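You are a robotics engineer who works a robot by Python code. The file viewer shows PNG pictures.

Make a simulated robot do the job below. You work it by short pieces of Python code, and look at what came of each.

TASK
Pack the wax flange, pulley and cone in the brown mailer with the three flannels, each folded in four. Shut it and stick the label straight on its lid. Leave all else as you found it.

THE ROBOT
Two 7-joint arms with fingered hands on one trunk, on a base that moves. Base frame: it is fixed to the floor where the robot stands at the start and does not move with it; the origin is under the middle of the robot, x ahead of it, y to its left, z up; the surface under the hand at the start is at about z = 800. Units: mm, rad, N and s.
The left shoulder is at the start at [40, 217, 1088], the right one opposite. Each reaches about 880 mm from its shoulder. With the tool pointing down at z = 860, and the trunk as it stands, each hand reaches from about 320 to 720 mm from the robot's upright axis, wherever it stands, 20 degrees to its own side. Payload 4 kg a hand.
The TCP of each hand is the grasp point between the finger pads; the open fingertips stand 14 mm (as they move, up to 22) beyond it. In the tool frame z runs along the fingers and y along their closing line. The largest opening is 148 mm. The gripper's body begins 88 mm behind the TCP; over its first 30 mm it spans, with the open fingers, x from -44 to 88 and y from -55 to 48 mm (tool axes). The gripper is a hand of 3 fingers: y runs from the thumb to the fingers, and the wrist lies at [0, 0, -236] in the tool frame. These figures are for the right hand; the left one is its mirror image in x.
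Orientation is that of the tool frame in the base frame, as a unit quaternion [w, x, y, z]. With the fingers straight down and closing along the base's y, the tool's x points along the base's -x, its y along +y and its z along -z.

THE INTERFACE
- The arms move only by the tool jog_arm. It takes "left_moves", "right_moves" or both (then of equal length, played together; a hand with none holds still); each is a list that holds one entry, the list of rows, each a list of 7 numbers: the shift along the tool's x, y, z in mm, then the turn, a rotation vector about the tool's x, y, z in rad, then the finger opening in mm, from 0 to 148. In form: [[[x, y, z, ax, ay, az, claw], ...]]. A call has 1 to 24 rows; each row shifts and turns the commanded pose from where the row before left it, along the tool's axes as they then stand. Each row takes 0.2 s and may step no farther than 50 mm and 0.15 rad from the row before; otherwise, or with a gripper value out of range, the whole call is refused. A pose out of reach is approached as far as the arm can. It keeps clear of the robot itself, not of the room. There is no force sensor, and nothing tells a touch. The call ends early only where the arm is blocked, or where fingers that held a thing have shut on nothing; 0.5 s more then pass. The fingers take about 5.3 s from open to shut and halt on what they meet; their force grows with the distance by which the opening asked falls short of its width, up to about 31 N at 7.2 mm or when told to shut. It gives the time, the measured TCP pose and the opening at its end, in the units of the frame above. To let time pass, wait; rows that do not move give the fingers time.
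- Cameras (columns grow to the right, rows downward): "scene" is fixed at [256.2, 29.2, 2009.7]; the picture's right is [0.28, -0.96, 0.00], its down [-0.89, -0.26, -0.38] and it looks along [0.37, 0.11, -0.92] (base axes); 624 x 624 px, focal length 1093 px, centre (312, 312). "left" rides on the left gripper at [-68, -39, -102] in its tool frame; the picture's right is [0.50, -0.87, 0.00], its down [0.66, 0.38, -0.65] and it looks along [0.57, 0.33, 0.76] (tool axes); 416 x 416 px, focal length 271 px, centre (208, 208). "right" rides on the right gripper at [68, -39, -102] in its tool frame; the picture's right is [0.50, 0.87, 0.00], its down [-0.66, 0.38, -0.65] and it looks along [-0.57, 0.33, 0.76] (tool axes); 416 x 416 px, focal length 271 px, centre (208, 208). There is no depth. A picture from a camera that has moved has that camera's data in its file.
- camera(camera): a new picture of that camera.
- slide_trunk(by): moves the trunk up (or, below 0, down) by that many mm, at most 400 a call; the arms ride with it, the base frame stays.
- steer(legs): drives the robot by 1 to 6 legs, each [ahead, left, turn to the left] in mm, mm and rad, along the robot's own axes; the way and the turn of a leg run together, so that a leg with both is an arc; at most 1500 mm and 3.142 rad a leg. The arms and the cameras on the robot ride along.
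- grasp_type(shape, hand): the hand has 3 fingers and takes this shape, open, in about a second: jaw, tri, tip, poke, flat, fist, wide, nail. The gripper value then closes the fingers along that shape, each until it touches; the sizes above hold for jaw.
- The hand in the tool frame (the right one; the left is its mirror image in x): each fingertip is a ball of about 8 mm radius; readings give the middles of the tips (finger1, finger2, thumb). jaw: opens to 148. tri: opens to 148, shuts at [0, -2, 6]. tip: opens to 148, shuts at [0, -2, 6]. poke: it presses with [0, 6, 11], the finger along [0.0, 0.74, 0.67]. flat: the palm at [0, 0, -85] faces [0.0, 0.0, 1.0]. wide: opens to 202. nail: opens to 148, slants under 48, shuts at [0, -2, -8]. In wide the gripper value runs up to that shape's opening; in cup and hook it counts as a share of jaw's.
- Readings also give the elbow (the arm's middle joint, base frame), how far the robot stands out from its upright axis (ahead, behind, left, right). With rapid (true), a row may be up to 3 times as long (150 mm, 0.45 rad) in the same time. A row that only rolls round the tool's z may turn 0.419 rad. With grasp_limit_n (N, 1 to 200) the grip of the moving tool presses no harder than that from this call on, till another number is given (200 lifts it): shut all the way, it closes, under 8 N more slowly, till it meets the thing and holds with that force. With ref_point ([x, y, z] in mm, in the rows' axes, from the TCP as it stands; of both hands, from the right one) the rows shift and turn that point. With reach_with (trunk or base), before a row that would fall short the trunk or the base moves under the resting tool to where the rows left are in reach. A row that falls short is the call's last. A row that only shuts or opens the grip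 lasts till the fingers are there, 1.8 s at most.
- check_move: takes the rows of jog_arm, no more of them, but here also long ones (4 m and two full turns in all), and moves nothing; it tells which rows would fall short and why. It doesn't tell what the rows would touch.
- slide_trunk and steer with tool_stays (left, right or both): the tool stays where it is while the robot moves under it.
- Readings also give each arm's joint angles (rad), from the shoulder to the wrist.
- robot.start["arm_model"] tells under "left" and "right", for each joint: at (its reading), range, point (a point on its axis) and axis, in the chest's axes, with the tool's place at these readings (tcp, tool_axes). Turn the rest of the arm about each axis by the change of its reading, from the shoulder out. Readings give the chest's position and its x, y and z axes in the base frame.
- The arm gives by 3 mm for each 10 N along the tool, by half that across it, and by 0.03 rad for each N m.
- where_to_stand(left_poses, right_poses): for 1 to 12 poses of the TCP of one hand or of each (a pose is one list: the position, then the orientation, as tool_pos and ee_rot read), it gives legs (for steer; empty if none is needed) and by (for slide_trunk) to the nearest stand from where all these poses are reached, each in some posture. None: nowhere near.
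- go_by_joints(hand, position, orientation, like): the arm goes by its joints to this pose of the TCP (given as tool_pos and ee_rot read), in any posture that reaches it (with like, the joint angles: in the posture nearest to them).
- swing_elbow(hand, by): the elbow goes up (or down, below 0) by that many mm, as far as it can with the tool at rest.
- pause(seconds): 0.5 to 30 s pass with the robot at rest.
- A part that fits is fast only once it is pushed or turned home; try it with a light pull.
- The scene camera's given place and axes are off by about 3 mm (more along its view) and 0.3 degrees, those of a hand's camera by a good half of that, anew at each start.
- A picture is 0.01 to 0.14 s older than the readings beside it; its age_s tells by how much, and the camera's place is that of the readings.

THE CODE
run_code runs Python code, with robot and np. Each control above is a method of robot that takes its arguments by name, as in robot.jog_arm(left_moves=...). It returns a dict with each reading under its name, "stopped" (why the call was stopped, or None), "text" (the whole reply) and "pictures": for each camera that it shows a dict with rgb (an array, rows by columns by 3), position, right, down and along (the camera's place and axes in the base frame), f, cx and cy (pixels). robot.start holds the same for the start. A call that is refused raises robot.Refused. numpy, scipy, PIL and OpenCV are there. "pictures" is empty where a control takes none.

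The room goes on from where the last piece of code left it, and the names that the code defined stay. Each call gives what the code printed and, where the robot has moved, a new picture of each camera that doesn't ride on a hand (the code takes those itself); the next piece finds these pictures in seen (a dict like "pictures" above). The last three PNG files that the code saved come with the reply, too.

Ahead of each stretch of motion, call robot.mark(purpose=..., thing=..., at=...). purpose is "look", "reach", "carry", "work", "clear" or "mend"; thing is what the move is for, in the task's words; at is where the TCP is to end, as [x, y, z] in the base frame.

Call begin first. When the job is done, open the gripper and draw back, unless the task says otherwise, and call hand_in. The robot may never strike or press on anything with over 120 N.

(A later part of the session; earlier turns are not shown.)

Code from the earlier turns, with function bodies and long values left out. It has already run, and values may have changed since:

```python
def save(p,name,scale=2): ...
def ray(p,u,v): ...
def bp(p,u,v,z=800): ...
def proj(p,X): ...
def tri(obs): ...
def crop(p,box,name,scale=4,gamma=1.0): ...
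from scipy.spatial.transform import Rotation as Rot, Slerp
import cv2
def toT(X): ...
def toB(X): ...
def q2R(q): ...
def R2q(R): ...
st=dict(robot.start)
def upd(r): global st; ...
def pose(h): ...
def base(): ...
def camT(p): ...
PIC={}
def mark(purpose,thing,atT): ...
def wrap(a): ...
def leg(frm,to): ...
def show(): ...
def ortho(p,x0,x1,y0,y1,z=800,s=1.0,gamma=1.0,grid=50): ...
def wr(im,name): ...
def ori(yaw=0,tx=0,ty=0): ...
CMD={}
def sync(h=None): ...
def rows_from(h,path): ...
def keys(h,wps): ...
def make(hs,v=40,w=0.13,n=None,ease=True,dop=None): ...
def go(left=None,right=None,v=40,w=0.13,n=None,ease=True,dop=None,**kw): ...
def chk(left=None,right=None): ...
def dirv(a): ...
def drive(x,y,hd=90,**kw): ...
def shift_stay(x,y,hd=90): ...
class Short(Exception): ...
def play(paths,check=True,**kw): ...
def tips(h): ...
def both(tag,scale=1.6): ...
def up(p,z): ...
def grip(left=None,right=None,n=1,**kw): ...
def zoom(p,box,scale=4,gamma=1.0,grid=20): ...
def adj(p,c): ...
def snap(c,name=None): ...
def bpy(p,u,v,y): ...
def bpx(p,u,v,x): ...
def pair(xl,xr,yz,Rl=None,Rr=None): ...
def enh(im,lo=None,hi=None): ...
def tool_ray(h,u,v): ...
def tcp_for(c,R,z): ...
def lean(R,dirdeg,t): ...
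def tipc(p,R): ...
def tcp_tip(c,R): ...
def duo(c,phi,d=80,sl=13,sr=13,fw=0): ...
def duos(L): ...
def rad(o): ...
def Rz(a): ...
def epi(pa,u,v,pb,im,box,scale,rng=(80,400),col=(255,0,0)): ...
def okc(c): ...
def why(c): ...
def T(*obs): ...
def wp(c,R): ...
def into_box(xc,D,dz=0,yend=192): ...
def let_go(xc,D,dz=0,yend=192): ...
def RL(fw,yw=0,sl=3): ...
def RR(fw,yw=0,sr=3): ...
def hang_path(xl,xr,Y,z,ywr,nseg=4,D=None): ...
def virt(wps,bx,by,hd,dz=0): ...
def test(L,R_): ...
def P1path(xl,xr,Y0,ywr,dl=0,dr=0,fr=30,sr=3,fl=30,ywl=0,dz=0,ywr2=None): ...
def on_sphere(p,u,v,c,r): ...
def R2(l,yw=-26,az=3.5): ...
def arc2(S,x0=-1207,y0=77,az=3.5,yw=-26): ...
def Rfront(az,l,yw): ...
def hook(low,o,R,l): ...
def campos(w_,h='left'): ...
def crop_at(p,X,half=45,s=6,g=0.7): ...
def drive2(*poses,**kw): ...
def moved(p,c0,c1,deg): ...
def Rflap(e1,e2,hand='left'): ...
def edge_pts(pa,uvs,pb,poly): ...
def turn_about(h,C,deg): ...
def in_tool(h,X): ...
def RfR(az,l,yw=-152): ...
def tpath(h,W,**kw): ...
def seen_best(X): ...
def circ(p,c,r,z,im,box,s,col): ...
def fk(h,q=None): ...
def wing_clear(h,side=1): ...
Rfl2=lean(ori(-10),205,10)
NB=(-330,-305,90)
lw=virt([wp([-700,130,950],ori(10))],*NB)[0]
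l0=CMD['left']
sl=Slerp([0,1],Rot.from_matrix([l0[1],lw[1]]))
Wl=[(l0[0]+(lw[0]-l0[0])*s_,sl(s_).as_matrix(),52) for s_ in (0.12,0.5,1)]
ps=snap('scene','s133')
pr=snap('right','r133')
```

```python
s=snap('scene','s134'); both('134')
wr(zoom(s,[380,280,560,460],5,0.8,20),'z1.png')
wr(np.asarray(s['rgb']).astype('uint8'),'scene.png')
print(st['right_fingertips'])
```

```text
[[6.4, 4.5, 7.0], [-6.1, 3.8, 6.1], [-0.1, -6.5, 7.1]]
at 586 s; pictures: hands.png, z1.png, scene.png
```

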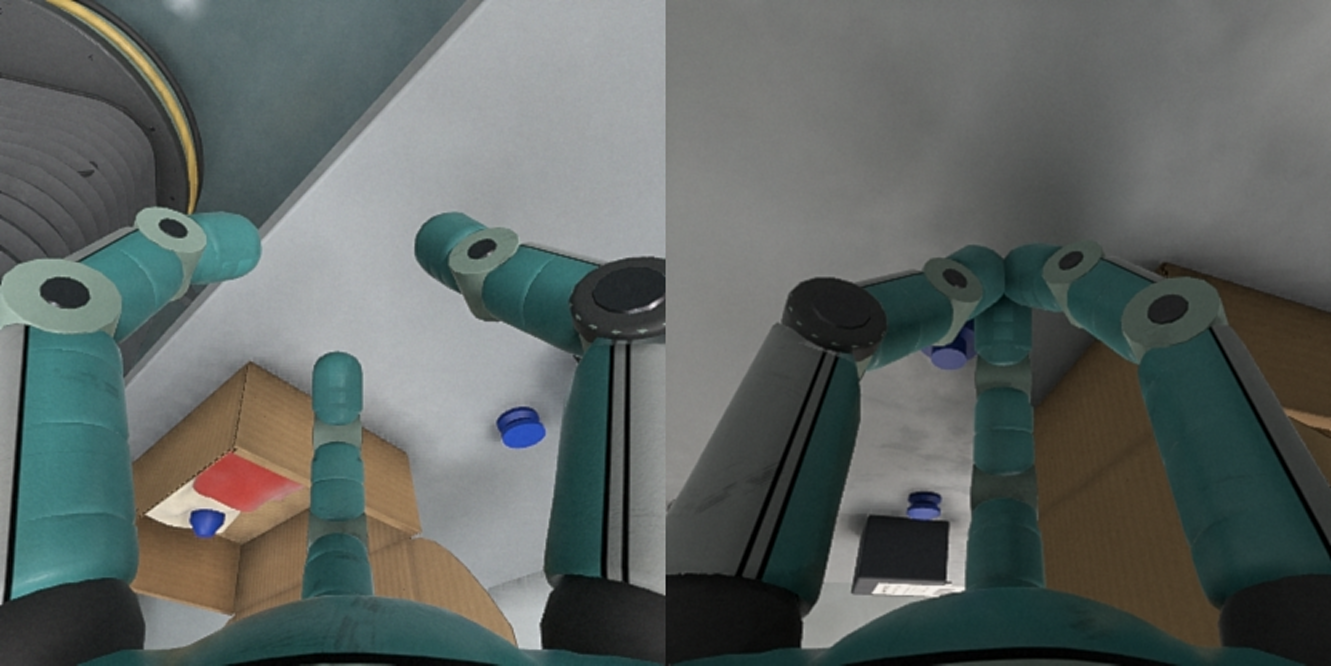

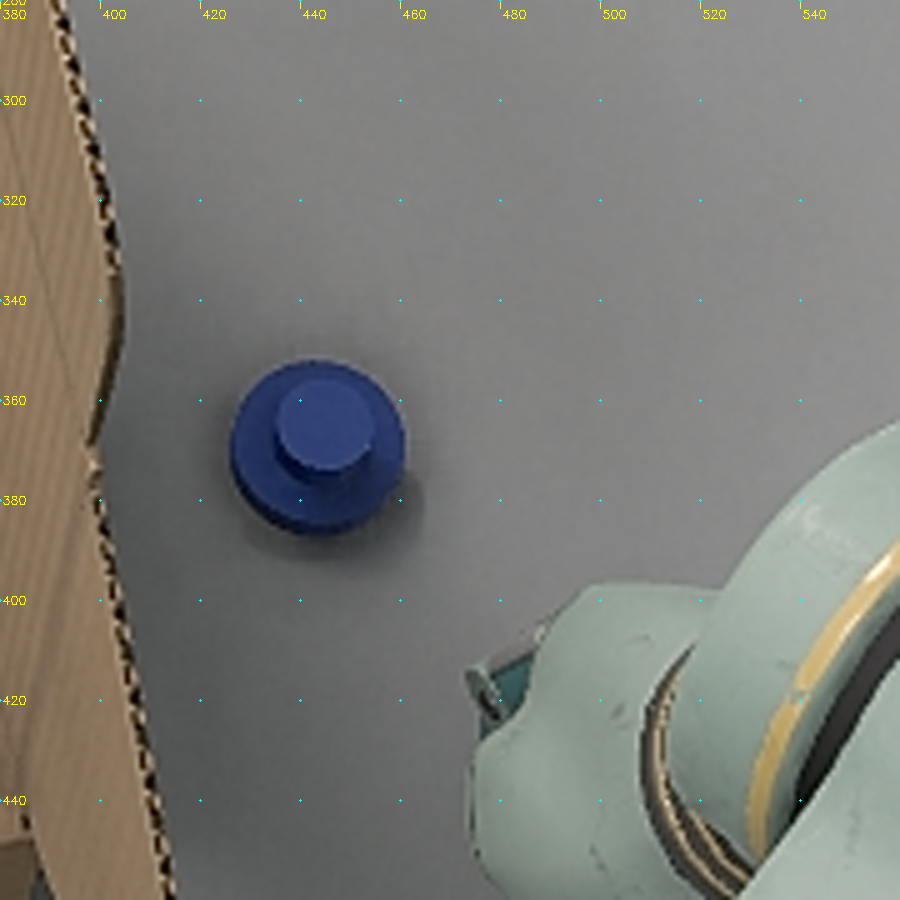

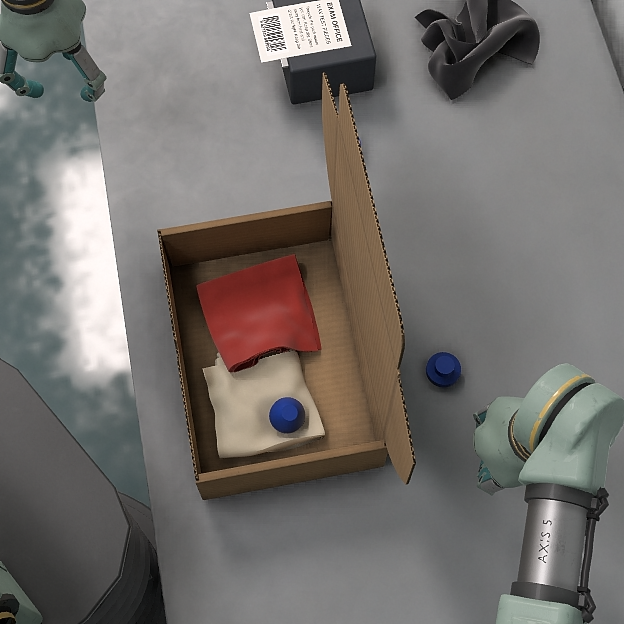

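```python
r=PIC['r134']
print(bp(s,445,365,821),bp(s,443.6,368.2,809))
wr(zoom(r,[150,190,210,250],12,0.7,10),'z1.png')
print(np.round(fk('right')))
print(wing_clear('right'))
```

```text
[-318.03  352.91  821.  ] [-318.38  352.69  809.  ]
[[ -57. -145. 1094.]
 [   4. -109. 1094.]
 [  39.   -6. 1098.]
 [  95.  246. 1108.]
 [  25.  308. 1116.]
 [-149.  380. 1130.]
 [-158.  377. 1076.]
 [-187.  365.  898.]]
[237, 177, 116, 116, 104]
at 586 s; pictures: z1.png
```

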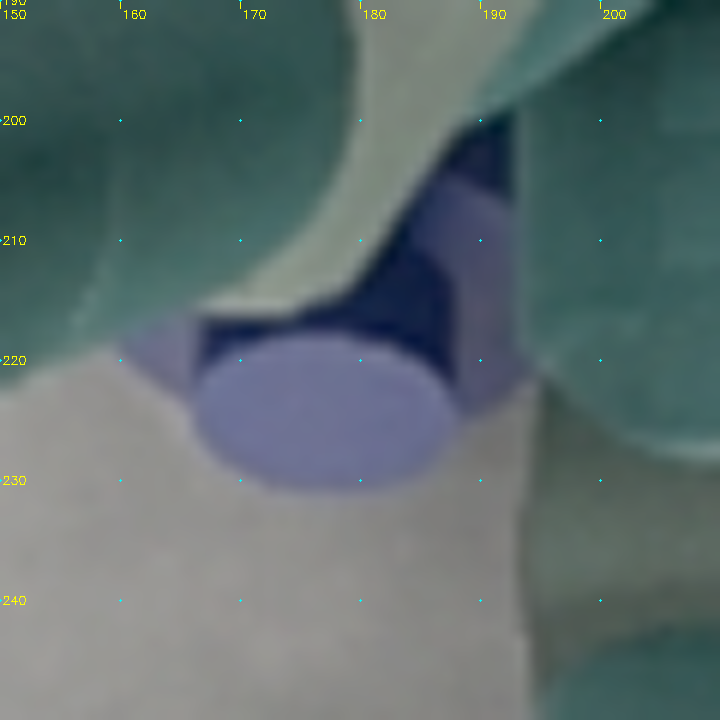

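```python
X=T((s,445,365),(r,177.2,224.3)); print(X)
def fkR(h,q):
    am=robot.start['arm_model'][h]; q=np.array(q)
    P=np.array(am['point'],float); A=np.array(am['axis'],float); P=np.vstack([P,am['tcp']]); d=q-np.array(am['at'])
    Rt=np.array(am['tool_axes'],float).T
    for i in range(7):
        Rm=Rot.from_rotvec(A[i]/np.linalg.norm(A[i])*d[i]).as_matrix(); c0=P[i].copy()
        P[i+1:]=(P[i+1:]-c0)@Rm.T+c0; A[i+1:]=A[i+1:]@Rm.T; Rt=Rm@Rt
    ax=np.array(st['chest axes'],float); o=toT(np.zeros(3)); M=np.array([toT(e*1000.)-o for e in np.eye(3)]).T/1000.
    return np.array([toT(np.array(st['chest position'])+p_@ax) for p_ in P]), M@ax.T@Rt
P,Rr=fkR('right',st['right_joint angles']); print(np.round(Rr,2)); print(np.round(pose('right')[1],2))
def ik(h,p,R,q0=None,steps=30):
    q=np.array(st[h+'_joint angles'] if q0 is None else q0,float)
    P0,R0=fkR(h,q); p0=P0[-1]
    for k in range(1,steps+6):
        f=min(1,k/steps); pt=p0+(p-p0)*f; Rt=Slerp([0,1],Rot.from_matrix([R0,R]))([f]).as_matrix()[0]
        P1,R1=fkR(h,q); e=np.r_[(pt-P1[-1])/300,Rot.from_matrix(Rt@R1.T).as_rotvec()]
        J=np.zeros((6,7))
        for i in range(7):
            dq=q.copy(); dq[i]+=1e-4; P2,R2_=fkR(h,dq); J[:,i]=np.r_[(P2[-1]-P1[-1])/300,Rot.from_matrix(R2_@R1.T).as_rotvec()]/1e-4
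        q=q+np.linalg.pinv(J,1e-4)@e
    return q,fkR(h,q)[0]
def wc(P):
    out=[]
    for i,j in [(2,3),(3,4),(4,5),(5,6),(6,7)]:
        best=1e9
        for s_ in np.linspace(0,1,40):
            x=P[i]+(P[j]-P[i])*s_
            for (x0,x1,z0,z1) in [(-593,-144,890,1085),(-518,-219,800,1165)]:
                q=np.array([np.clip(x[0],x0,x1),261,np.clip(x[2],z0,z1)]); best=min(best,np.linalg.norm(x-q))
        out.append(round(best))
    return out
for dirr,t in [(205,10),(250,3),(270,5),(270,7),(0,0)]:
    R_=lean(ori(-10),dirr,t); p_,_=wp((-317.5,352.5,817.5),R_)
    q,P=ik('right',p_,R_); print(dirr,t,wc(P),np.round(P[3:6]).tolist(),np.round(q,2))
    tt=np.array([p_+R_@np.array(v) for v in [(17,9,6),(-17,9,6),(0,-21,6)]]); print('   tips z',np.round(tt[:,2],1))
```

```text
[-318.  353.  821.] err 0.1 from left 545
[-318.01  352.84  820.88]
[[ 0.97 -0.16 -0.16]
 [-0.18 -0.98 -0.07]
 [-0.15  0.09 -0.98]]
[[ 0.97 -0.16 -0.16]
 [-0.17 -0.98 -0.07]
 [-0.14  0.1  -0.99]]
205 10 [120, 66, 61, 103, 90] [[-24.0, 255.0, 1065.0], [-100.0, 311.0, 1060.0], [-280.0, 368.0, 1056.0]] [ 1.48  0.54 -1.52  1.27 -2.05  1.7   0.91]
   tips z [816.2 821.  815.6]
250 3 [87, 43, 47, 99, 90] [[-58.0, 252.0, 1079.0], [-133.0, 307.0, 1072.0], [-313.0, 362.0, 1059.0]] [ 1.53  0.45 -1.61  1.18 -2.1   1.81  0.87]
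   tips z [817.9 818.2 816.5]
270 5 [78, 39, 47, 106, 90] [[-67.0, 250.0, 1080.0], [-140.0, 308.0, 1073.0], [-318.0, 372.0, 1058.0]] [ 1.54  0.42 -1.63  1.11 -2.07  1.84  0.81]
   tips z [818.7 818.2 815.9]
270 7 [73, 38, 49, 112, 90] [[-72.0, 249.0, 1080.0], [-143.0, 310.0, 1073.0], [-318.0, 380.0, 1058.0]] [ 1.53  0.41 -1.63  1.06 -2.04  1.86  0.77]
   tips z [819.2 818.5 815.2]
0 0 [87, 40, 43, 89, 89] [[-57.0, 252.0, 1081.0], [-135.0, 303.0, 1074.0], [-318.0, 351.0, 1059.0]] [ 1.54  0.45 -1.63  1.23 -2.14  1.8   0.93]
   tips z [817.5 817.5 817.5]
at 586 s; pictures: none, as the robot has not moved
```

```python
for dirr,t in [(200,5),(200,6),(185,5),(215,5)]:
    R_=lean(ori(-10),dirr,t); p_,_=wp((-318,352.8,818.3),R_)
    q,P=ik('right',p_,R_); print(dirr,t,wc(P),np.round(P[3:6]).tolist(),np.round(q,2))
    tt=np.array([p_+R_@np.array(v) for v in [(16.5,7.5,6),(-16.5,7.5,6),(0,-21,6)]]); print('   tips z',np.round(tt[:,2],1))
Rv=lean(ori(-10),200,5)
mark('mend','wax flange',wp((-318,352.8,818.3),Rv)[0])
go(right=[wp((-260,360,868),lean(ori(-10),203,8))+(26,),wp((-316,353.5,842),Rv)+(40,)],v=30,dop=8)
print(wing_clear('right'),np.round(tips('right'),1))
s=snap('scene','s135'); r=snap('right','r135')
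wr(np.hstack([zoom(s,[370,330,570,530],4,0.8,20),cv2.resize(np.asarray(r['rgb']).astype('uint8'),(800,800),interpolation=cv2.INTER_CUBIC)]),'z1.png')
```

```text
200 5 [105, 53, 52, 95, 90] [[-39.0, 254.0, 1073.0], [-117.0, 307.0, 1068.0], [-299.0, 358.0, 1059.0]] [ 1.51  0.49 -1.57  1.26 -2.1   1.75  0.93]
   tips z [817.5 820.  817.5]
200 6 [108, 56, 53, 96, 90] [[-36.0, 254.0, 1072.0], [-113.0, 308.0, 1066.0], [-295.0, 359.0, 1059.0]] [ 1.5   0.5  -1.56  1.26 -2.09  1.74  0.93]
   tips z [817.3 820.3 817.3]
185 5 [108, 54, 51, 91, 90] [[-36.0, 255.0, 1073.0], [-115.0, 306.0, 1067.0], [-297.0, 353.0, 1059.0]] [ 1.51  0.5  -1.57  1.29 -2.12  1.74  0.96]
   tips z [817.1 819.9 817.9]
215 5 [100, 52, 52, 99, 90] [[-44.0, 254.0, 1074.0], [-120.0, 308.0, 1069.0], [-301.0, 363.0, 1059.0]] [ 1.51  0.48 -1.58  1.23 -2.09  1.77  0.9 ]
   tips z [817.9 819.9 817.1]
right at [-316.5  351.1  848.2] err [-0.6 -0.6  0.1] rot err [-0.001, 0.002, 0.001] open 40.2
[111, 56, 52, 91, 86] [[-295.9  332.4  841.1]
 [-342.8  340.5  844.4]
 [-312.6  378.5  840.8]]
at 588 s; pictures: scene, z1.png
```

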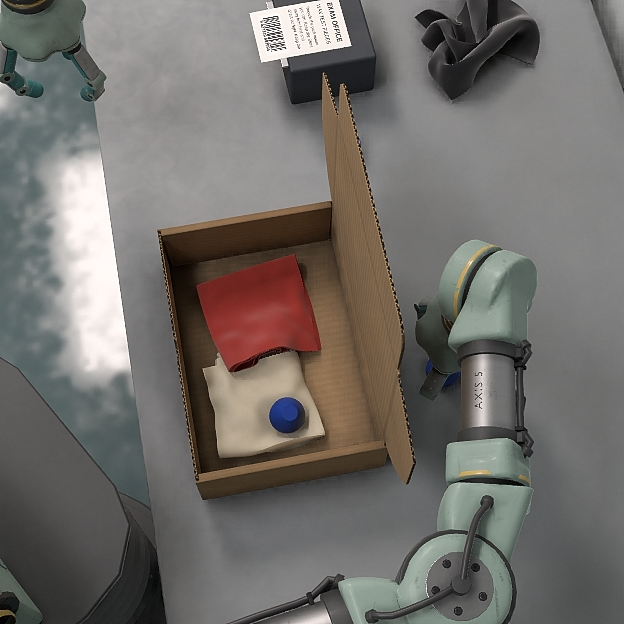

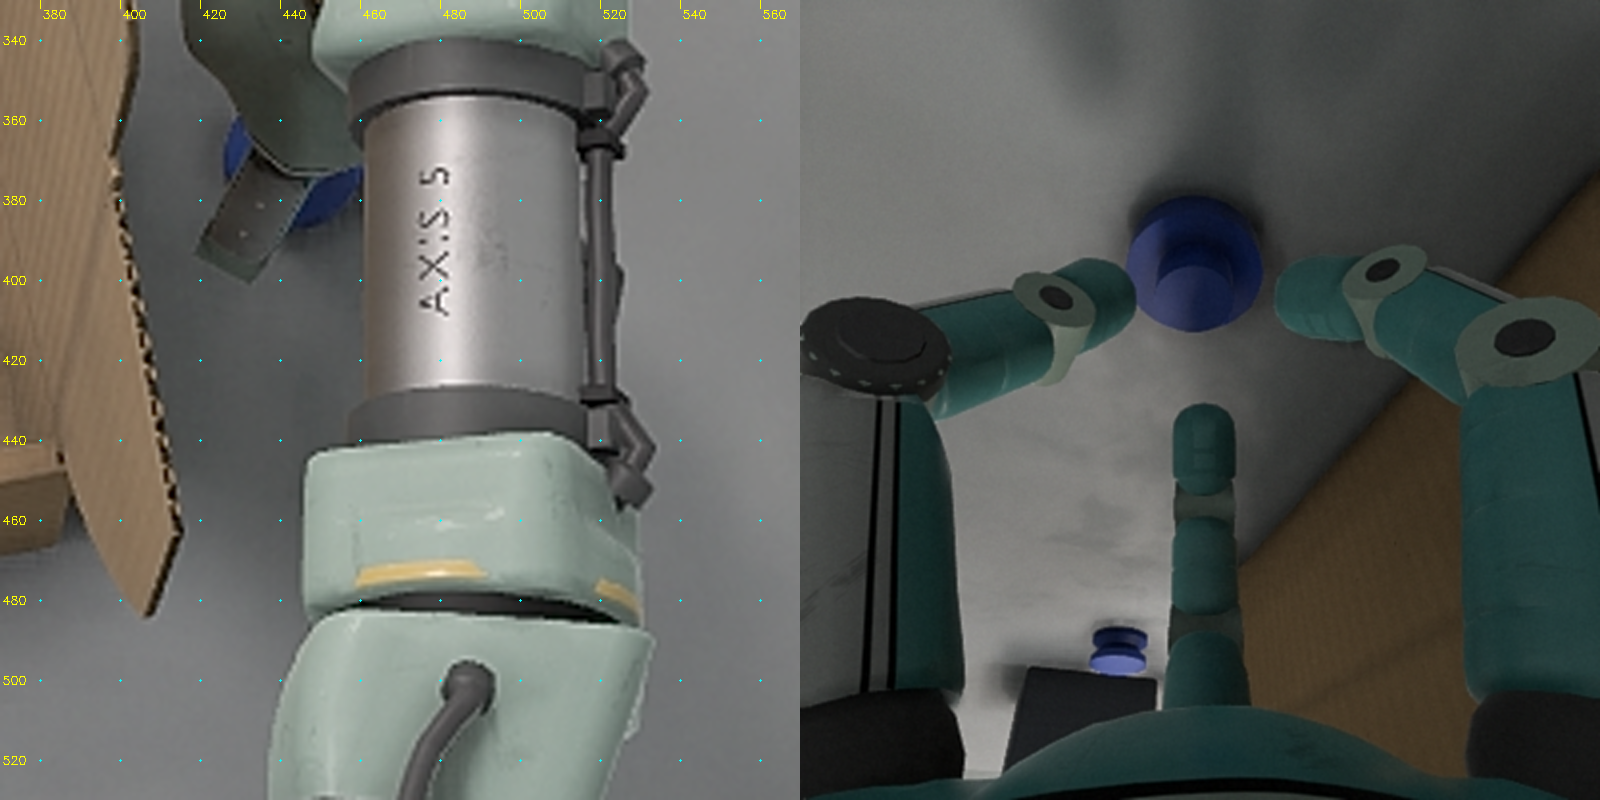

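```python
Xh=bp(r,205.4,154,821); print(Xh)
c=np.array([-318,352.8,818.3])+np.array([1.0,2.6,0])
go(right=[wp(c,Rv)+(36,)],v=12)
t_=tips('right'); print(np.round(t_,1),t_.mean(0),wing_clear('right'))
r=snap('right','r136'); wr(zoom(r,[140,110,280,250],6,0.6,10),'z1.png')
```

```text
[-315.78  353.3   821.  ]
right at [-317.1  353.6  825.3] err [-0.2  0.   0.9] rot err [0.002, 0.003, 0.001] open 35.6
[[-297.3  337.   818.4]
 [-341.8  345.1  821.5]
 [-312.   379.3  818.5]] [-317.03  353.8   819.47] [110, 56, 53, 94, 89]
at 589 s; pictures: scene, z1.png
```

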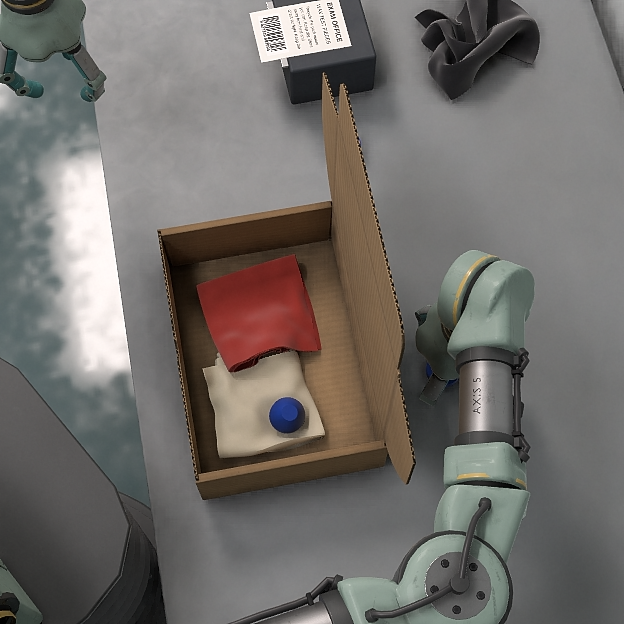

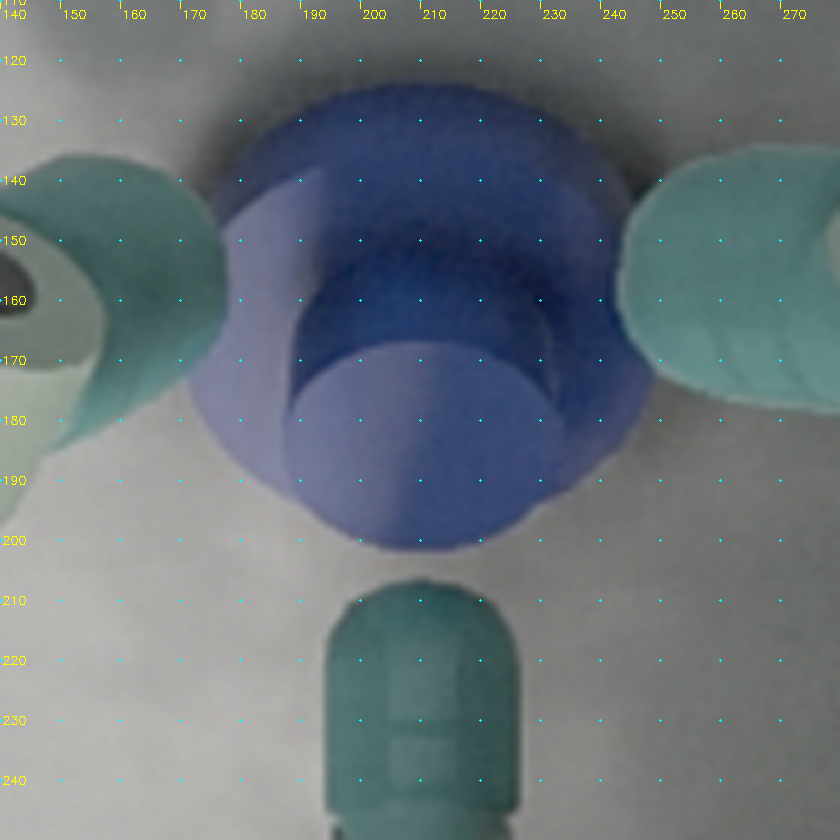

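```python
print(T((PIC['s134'],445,365),(PIC['r134'],177.2,224.3),(PIC['r135'],205.4,154),(PIC['r136'],210.5,184.2)))
mark('reach','wax flange',wp(c-[0,0,1.5],Rv)[0])
go(right=[wp(c+[0,-0.5,-1.5],Rv)+(36,)],v=12)
print(np.round(tips('right'),1))
grip(right=0,grasp_limit_n=5)
t_=tips('right'); print(np.round(t_,1),t_.mean(0))
r=snap('right','r137'); wr(zoom(r,[140,110,280,250],6,0.6,10),'z1.png')
```

```text
[-317.  353.  821.] err 2.1 from left 546
[-317.34  352.9   820.56]
right at [-316.9  352.7  823. ] err [ 0.  -0.4  0.1] rot err [0.002, 0.003, 0.001] open 35.6
[[-297.1  336.1  816.1]
 [-341.2  343.7  819.3]
 [-311.7  378.4  816.2]]
right at [-316.8  353.   824. ] err [ 0.  -0.1  1.1] rot err [0.002, 0.003, 0.001] open 26.8
[[-301.9  339.7  818.2]
 [-334.7  346.7  820.5]
 [-314.6  372.4  817.9]] [-317.06  352.96  818.87]
at 591 s; pictures: scene, z1.png
```

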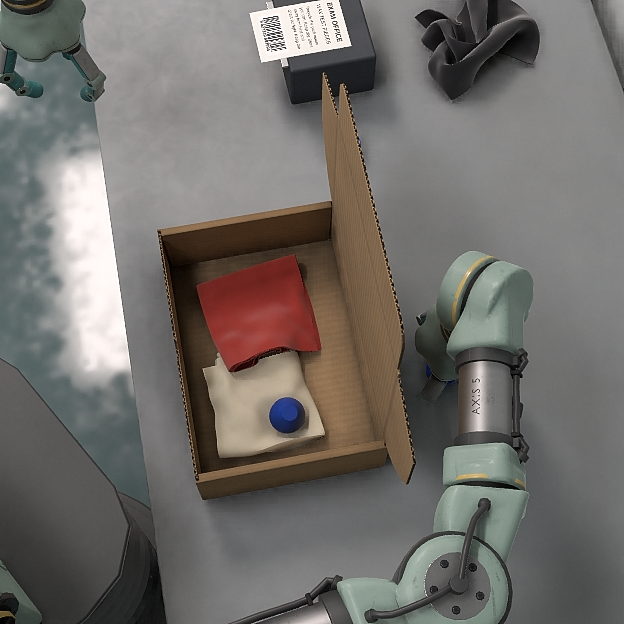

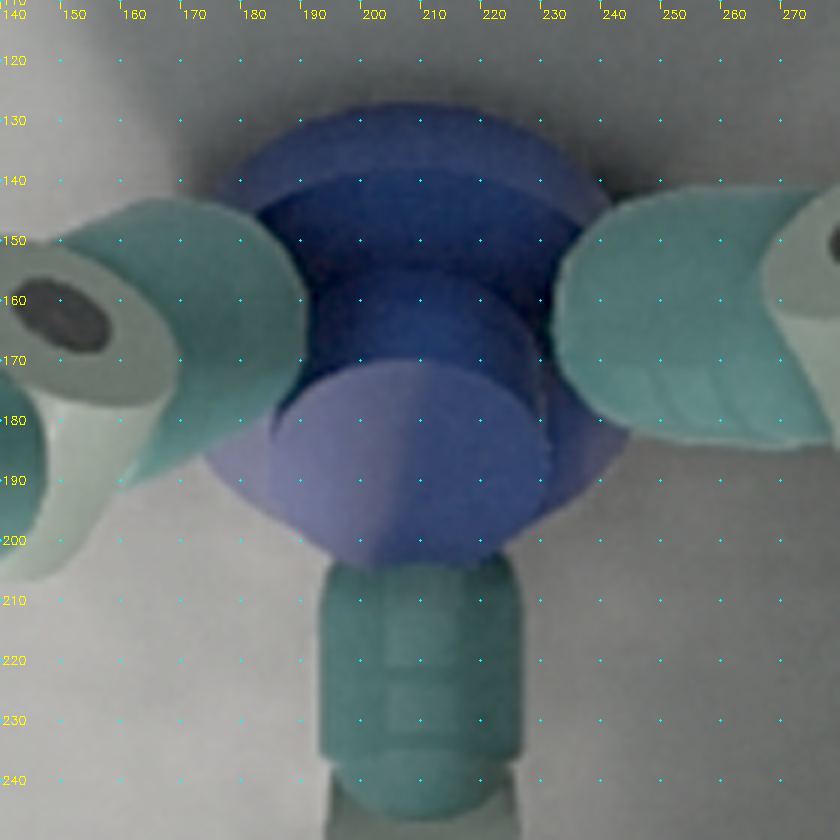

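```python
mark('carry','wax flange',(-300,114,835))
go(right=[wp(c+[0,-0.5,14],Rv)+(0,)],v=4)
t_=tips('right'); print(np.round(t_,1),t_.mean(0))
r=snap('right','r138'); wr(zoom(r,[140,110,280,250],6,0.6,10),'z1.png')
```

```text
right at [-317.   352.6  838.6] err [-0.2 -0.5  0.2] rot err [0.002, 0.003, 0.001] open 25.0
[[-302.1  339.3  832.8]
 [-333.3  346.6  835.9]
 [-314.8  372.   832.5]] [-316.74  352.6   833.76]
at 592 s; pictures: scene, z1.png
```

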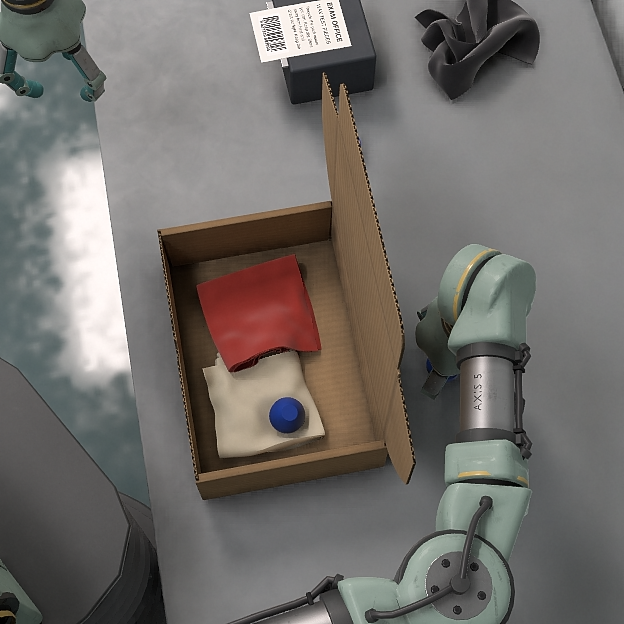

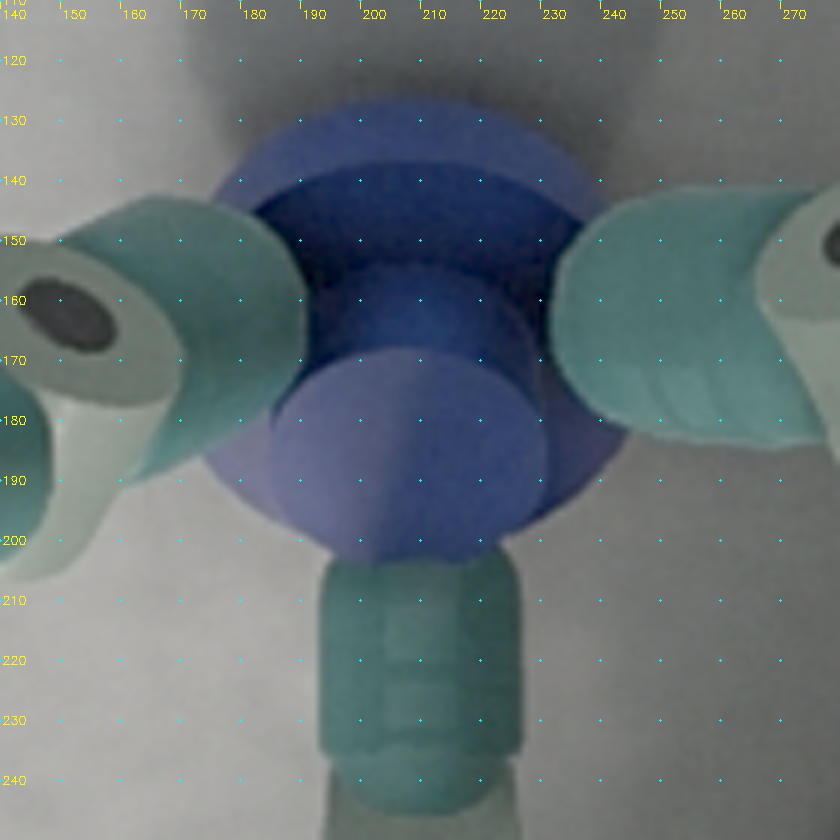

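```python
NB=(-330,-305,90)
Wr=[wp((-230,365,850),lean(ori(-8),200,5))+(0,),wp((-90,358,862),ori(-2))+(0,),wp((-38,300,872),ori(2))+(0,),wp((-40,232,885),ori(6))+(0,)]
pl0,Rl0=CMD['left']
tgt=virt([wp((-700,130,945),lean(ori(-90),0,8))+(54,)],*NB)[0]
print(tgt[0], np.round(tgt[1],2))
yaw0=75
Wl=[]
for f in (0.25,0.55,0.8,1.0):
    Wl.append((pl0+(tgt[0]-pl0)*f, Slerp([0,1],Rot.from_matrix([Rl0,tgt[1]]))([f]).as_matrix()[0],54))
print(test(Wl,Wr))
q=None
for w_ in Wr:
    q,P=ik('right',w_[0],w_[1],q0=q,steps=10); print(wc(P),np.round(q,2),np.round(P[3]))
q=None
for w_ in Wl:
    q,P=ik('left',w_[0],w_[1],q0=q,steps=10); print(np.round(q,2),np.round(P[3]))
```

```text
[-704.43  -66.07  950.66] [[ 0.5  -0.86  0.12]
 [-0.86 -0.5   0.07]
 [ 0.   -0.14 -0.99]]
(True, [])
[188, 124, 83, 108, 102] [ 1.57  0.73 -1.59  1.45 -2.07  1.8   0.83] [  44.  255. 1095.]
[292, 231, 111, 109, 109] [ 1.67  1.04 -1.68  1.7  -2.12  1.87  0.62] [ 156.  223. 1111.]
[343, 289, 116, 112, 112] [ 1.71  1.24 -1.68  1.98 -2.14  1.91  0.62] [ 218.  187. 1112.]
[354, 298, 116, 109, 109] [ 1.74  1.29 -1.66  2.24 -2.12  1.96  0.73] [ 234.  175. 1114.]
[ 1.43  1.02 -1.04  1.83  2.58 -2.5  -1.19] [-735. -296. 1079.]
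[ 1.26  1.03 -0.8   1.85  2.68 -2.65 -1.8 ] [-733. -307. 1051.]
[ 1.17  1.03 -0.66  1.84  2.84 -2.83 -2.25] [-731. -312. 1035.]
[ 1.13  1.03 -0.62  1.82  3.01 -2.98 -2.58] [-731. -315. 1030.]
at 592 s; pictures: scene
```

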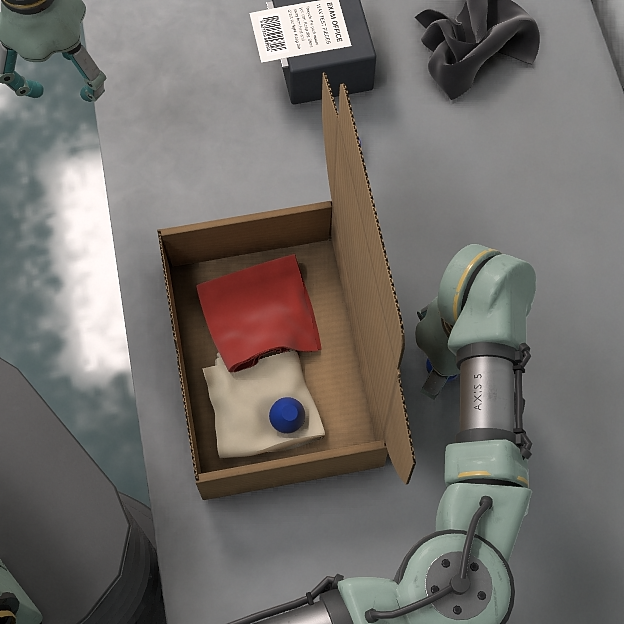

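```python
print(robot.start['arm_model']['left']['range'])
Rp=lean(ori(-90),0,12)
later=virt([wp((-690,230,915),Rp)+(54,),wp((-640,298,850),Rp)+(54,),wp((-632,300,811),Rp)+(54,)],*NB)
print(test(Wl+later,None))
later2=virt([wp((-690,230,925),Rp)+(54,),wp((-640,140,930),ori(-70))+(54,),wp((-343,146,930),ori(-36))+(54,),wp((-343,146,830),ori(-36))+(54,)],*NB)
print(test(Wl+later+later2,None))
```

```text
[[-1.15192, 2.96706], [-0.40143, 2.56563], [-2.56563, 2.56563], [0.03491, 2.51327], [-2.86234, 2.86234], [-2.86234, 2.86234], [-3.00197, 3.00197]]
(False, [('left ', 'row 6, 7 (row 6: joint 6, 7 at its end (1 is at the shoulder); short b')])
(False, [('left ', 'row 6, 7, 8 (row 6: joint 6, 7 at its end (1 is at the shoulder); shor')])
at 592 s; pictures: scene
```

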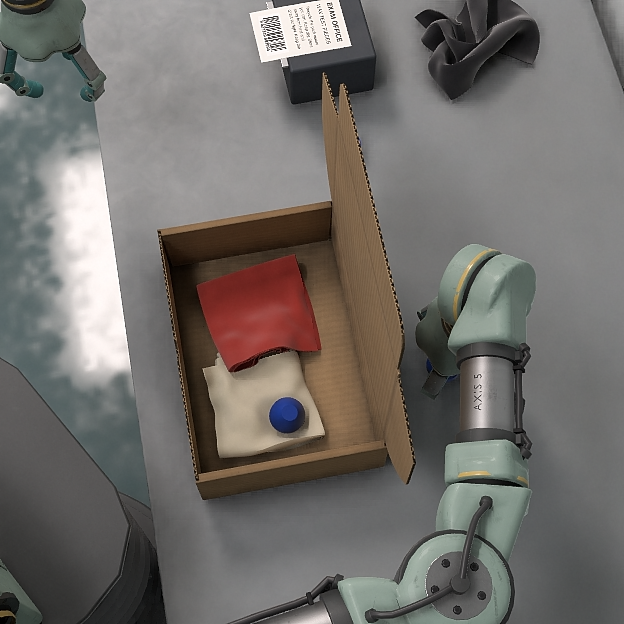

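```python
NB=(-330,-280,90)
Rp=lean(ori(35),320,7)
tgt=virt([wp((-702,140,940),lean(ori(35),320,4))+(54,)],*NB)[0]
Wl=[]
for f in (0.3,0.65,0.85,1.0):
    Wl.append((pl0+(tgt[0]-pl0)*f, Slerp([0,1],Rot.from_matrix([Rl0,tgt[1]]))([f]).as_matrix()[0],54))
later=virt([wp((-695,290,915),Rp)+(54,),wp((-636,300,870),Rp)+(54,),wp((-632,300,811),Rp)+(54,)],*NB)
later2=virt([wp((-640,302,900),Rp)+(54,),wp((-690,280,925),Rp)+(54,),wp((-660,140,930),ori(50))+(54,),wp((-343,146,930),ori(84))+(54,),wp((-343,146,830),ori(84))+(54,)],*NB)
print(tgt[0],test(Wl+later+later2,None))
Rpl=ori(10)
print(test(None,Wr+virt([wp((-40,232,885),ori(6))+(0,),wp((-150,130,925),Rpl)+(0,),wp((-302,112,925),Rpl)+(0,),wp((-302,112,835),Rpl)+(0,)],*NB)))
```

```text
[-694.78  -79.38  946.12] (True, [])
(True, [])
at 592 s; pictures: scene
```

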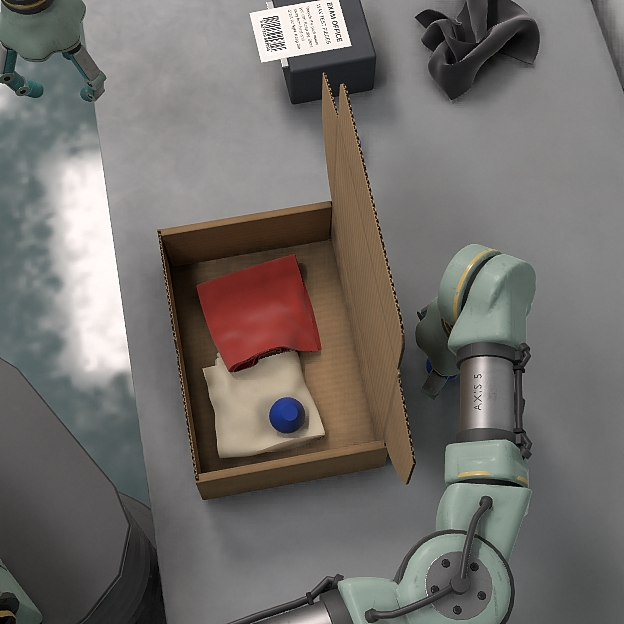

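```python
mark('carry','wax flange',(-302,112,841))
go(left=Wl,right=Wr,v=26)
print(wing_clear('right'),st['right_opening'])
assert st['right_opening']>18
r_=drive(*NB,tool_stays='right'); print(r_.get('stopped')); show()
both('139')
```

```text
left at [-695.6  -80.6  946.4] err [-0.8 -1.2  0.3] rot err [0.002, 0.004, 0.002] open 52.8
right at [-40.  229.2 890.6] err [-0.2 -0.8 -0.4] rot err [-0.004, 0.001, -0.003] open 25.0
[356, 301, 120, 112, 111] 25.0
None
t 601.4 base [-329. -284.] 91.1 chest z 1093.1
left [-712.7  128.4  946. ] y [ 0.59 -0.81  0.06] z [ 0.05 -0.04 -1.  ] open 52.8 jaw q [1.511, 1.162, -1.19, 1.901, 2.635, -2.403, -0.853] elb [-876.  -83. 1095.]
right [-52.  231.  891.1] y [ 0.12 -0.99 -0.  ] z [-0.  0. -1.] open 25.0 jaw q [1.717, 0.874, -1.676, 1.717, -2.087, 1.894, 0.131] elb [ 140.   22. 1128.]
at 601 s; pictures: scene, hands.png
```

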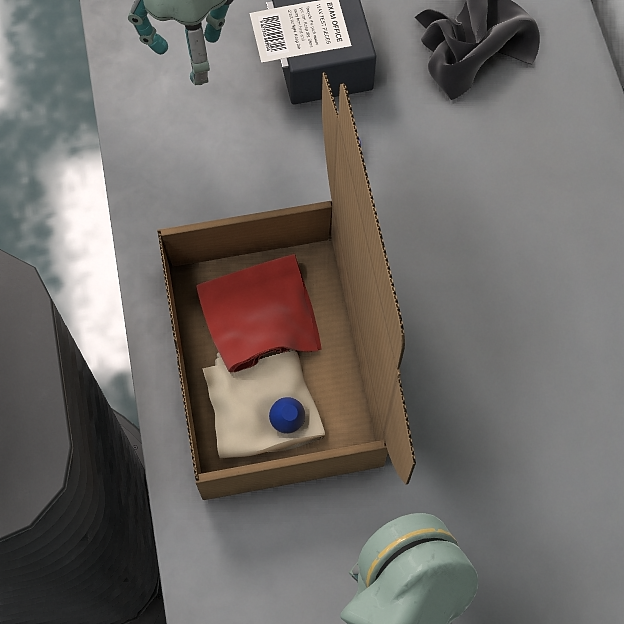

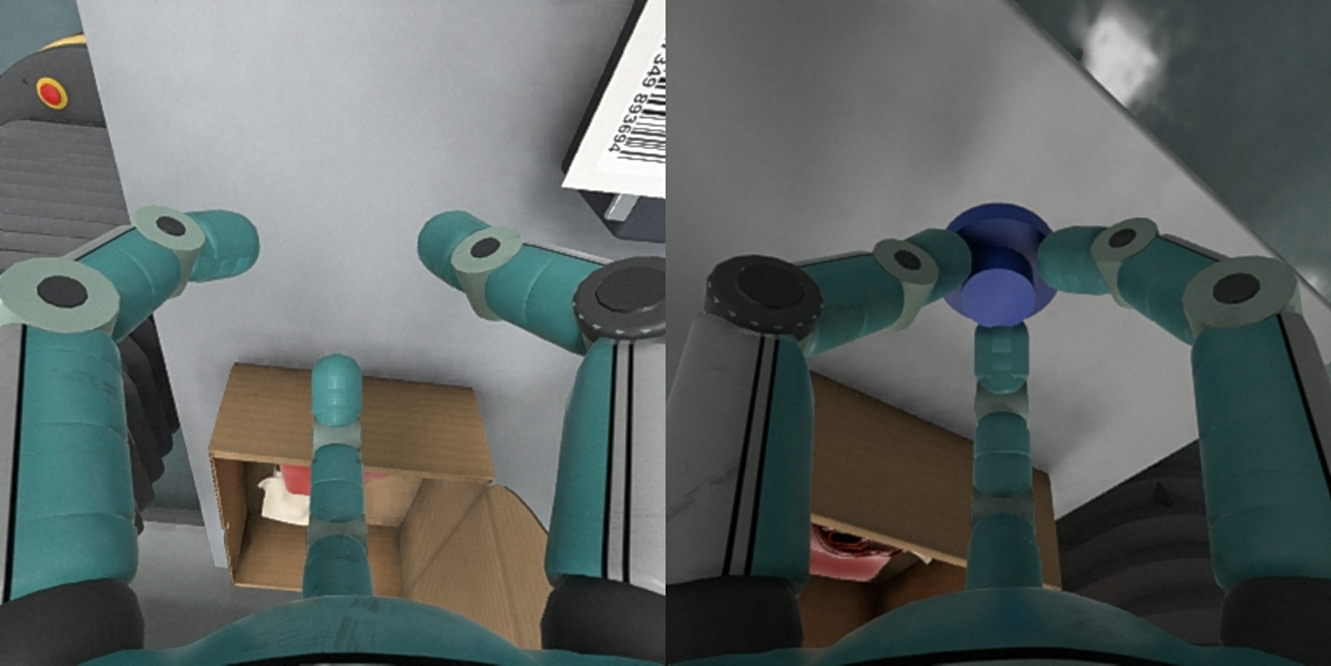

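```python
mark('carry','wax flange',(-302,112,841))
Wr=[wp((-85,160,912),ori(7))+(0,),wp((-190,118,928),ori(9))+(0,),wp((-295,113,915),Rpl)+(0,)]
Wl=[wp((-702,225,922),Rp)+(54,),wp((-688,296,908),Rp)+(54,),wp((-645,302,880),Rp)+(54,)]
go(left=Wl,right=Wr,v=28)
both('140'); print(np.round(tips('left')),np.round(tips('right')))
```

```text
left at [-643.9  301.1  885.6] err [ 0.6  0.3 -0.6] rot err [-0.002, 0.002, 0.003] open 52.8
right at [-294.7  110.9  920.4] err [-0.  -0.1 -0.6] rot err [-0.001, 0.004, 0.0] open 25.0
[[-658.  269.  881.]
 [-609.  304.  883.]
 [-663.  329.  876.]] [[-276.  104.  915.]
 [-308.   99.  916.]
 [-299.  131.  915.]]
at 605 s; pictures: scene, hands.png
```

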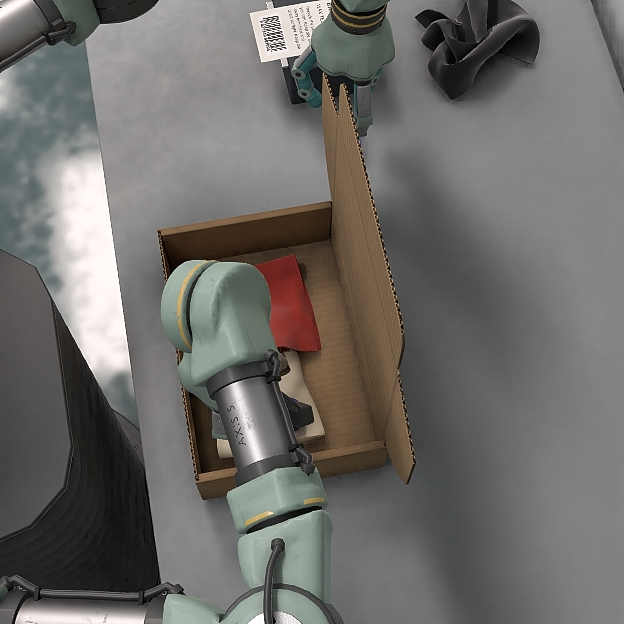

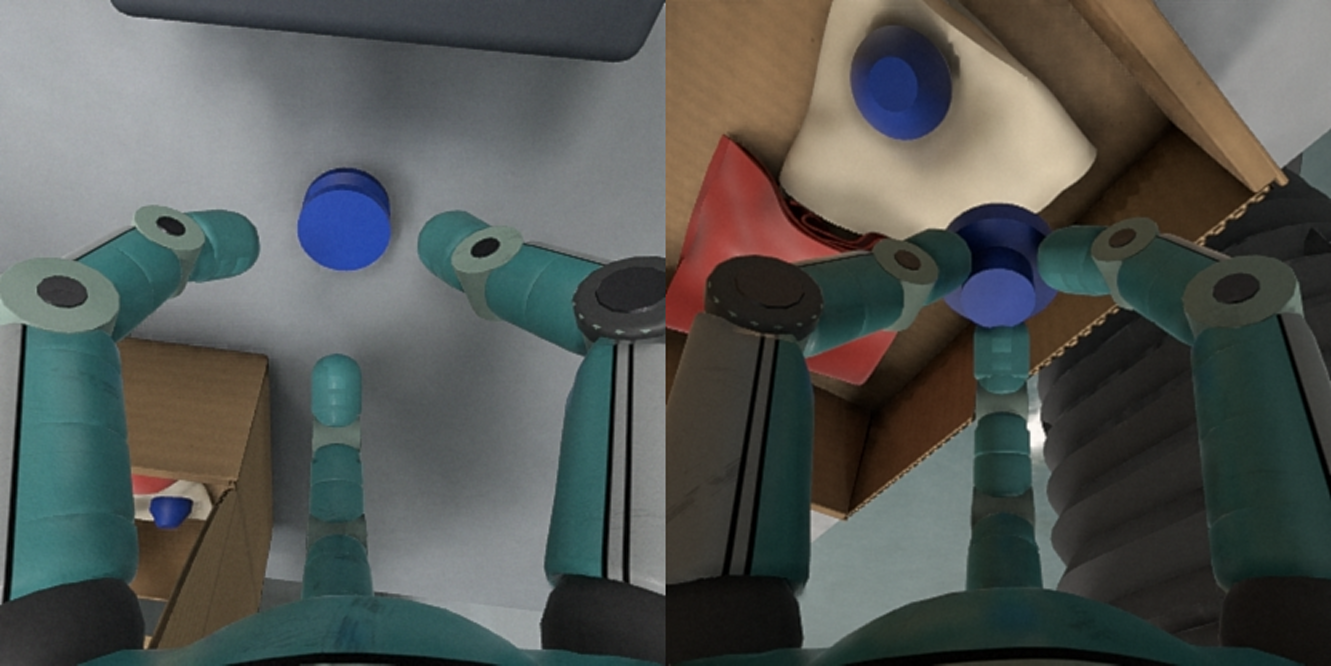

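```python
l=PIC['l140']; r=PIC['r140']; s=PIC['s134']
print('pulley',bp(l,215,143,822))
print('  ',T((l,215,143),(PIC['r135'],(1117-800)/800*416,662/800*416)))
print('cone top',T((r,140,52.5),(s,290,413)))
print('front right',bp(r,383.7,112.5,885),'front left',bp(r,112.5,324,885))
for nm,(u,v) in dict(padFR=(1096,155),padback=(783,190),redopen=(850,235)).items(): print(nm,bp(r,(u-666)/1.6,v/1.6,822))
im=zoom(r,[0,0,416,416],2.4,0.7,0)
for cc,rr,z in [((-302,112),20,820),((-343,146),19,820),((-294,166),20,820)]: circ(r,cc,rr,z,im,np.array([0,0,416,416]),2.4,(0,255,0))
wr(im,'z1.png')
im=zoom(l,[170,90,260,180],8,0.7,10); circ(l,bp(l,215,143,822)[:2],19,822,im,np.array([170,90,260,180]),8,(0,255,0)); circ(l,bp(l,215,143,822)[:2],19,800,im,np.array([170,90,260,180]),8,(255,0,0)); wr(im,'z2.png')
```

```text
pulley [-630.    299.21  822.  ]
[-628.  300.  818.] err 0.8 from left 70
   [-627.52  299.74  817.89]
[-263.  164.  928.] err 1.9 from left 407
cone top [-263.28  164.19  927.77]
front right [-219.92   57.47  885.  ] front left [-516.01   57.56  885.  ]
padFR [-259.76   83.93  822.  ]
padback [-365.72  185.06  822.  ]
redopen [-366.81  149.72  822.  ]
at 605 s; pictures: z1.png, z2.png
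```

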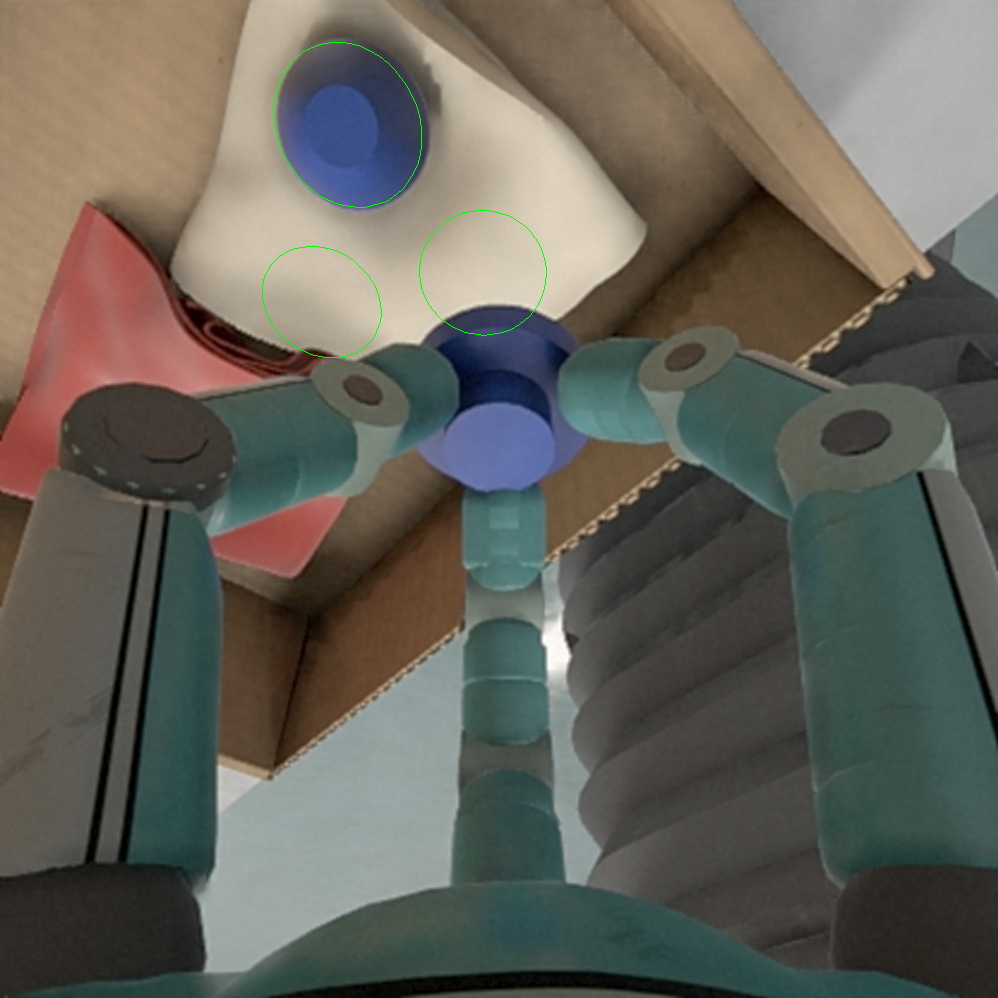

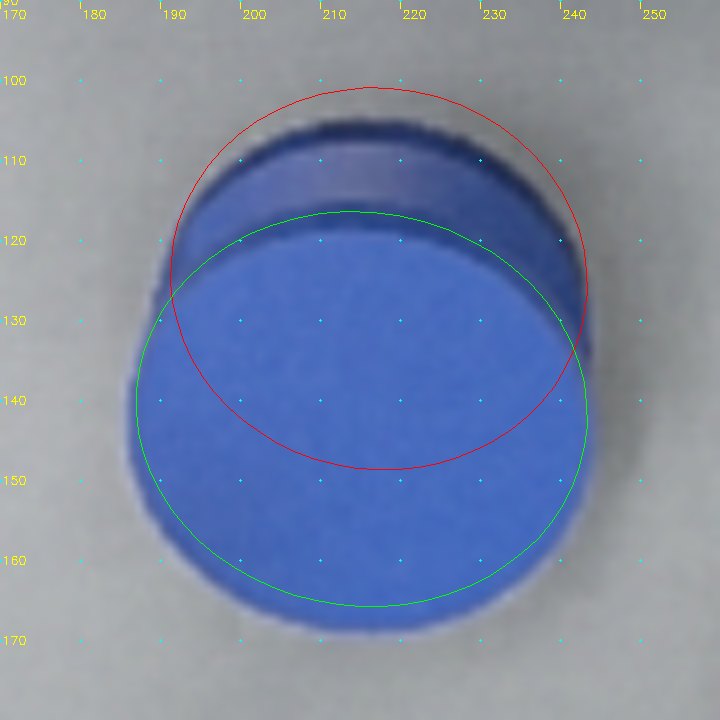

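```python
from scipy.optimize import least_squares
def ext(p,c,r_,z):
    P=np.array([proj(p,np.array([c[0]+r_*np.cos(t),c[1]+r_*np.sin(t),z])) for t in np.linspace(0,2*np.pi,120)]); return P[:,0].min(),P[:,0].max(),P[:,1].min(),P[:,1].max()
def res(x):
    a=ext(l,x[:2],x[2],x[3]); b=ext(l,x[:2],x[2],800); return np.r_[np.array(a)-[185.5,244.3,118.5,169],b[2]-104.7]
f_=least_squares(res,[-628,299,19,821]); print(f_.x,f_.fun)
PC=f_.x[:2].copy()
Rp=lean(ori(35),320,6); Rpl=ori(3)
go(left=[wp((PC[0]-6,PC[1]+3,862),Rp)+(54,),wp((PC[0]-1,PC[1]+1.5,840),Rp)+(54,)],right=[wp((-305,115,895),Rpl)+(0,),wp((-305,115,846),Rpl)+(0,)],v=16)
both('141'); print(np.round(tips('left'),1),np.round(tips('right'),1))
```

```text
[-626.15  299.19   20.21  819.4 ] [ 0.14 -0.13 -0.14  0.17 -0.  ]
left at [-625.8  299.5  846. ] err [ 0.7  0.  -0.2] rot err [-0.004, 0.001, 0.003] open 52.8
right at [-304.6  112.9  851.8] err [ 0.3 -0.1 -0.2] rot err [-0.004, 0.001, 0.003] open 25.0
[[-640.2  267.7  841.3]
 [-590.8  302.6  842.9]
 [-645.   327.3  837.3]] [[-286.6  103.6  846.9]
 [-319.1  103.1  847.4]
 [-306.   133.4  846. ]]
at 607 s; pictures: scene, hands.png
```

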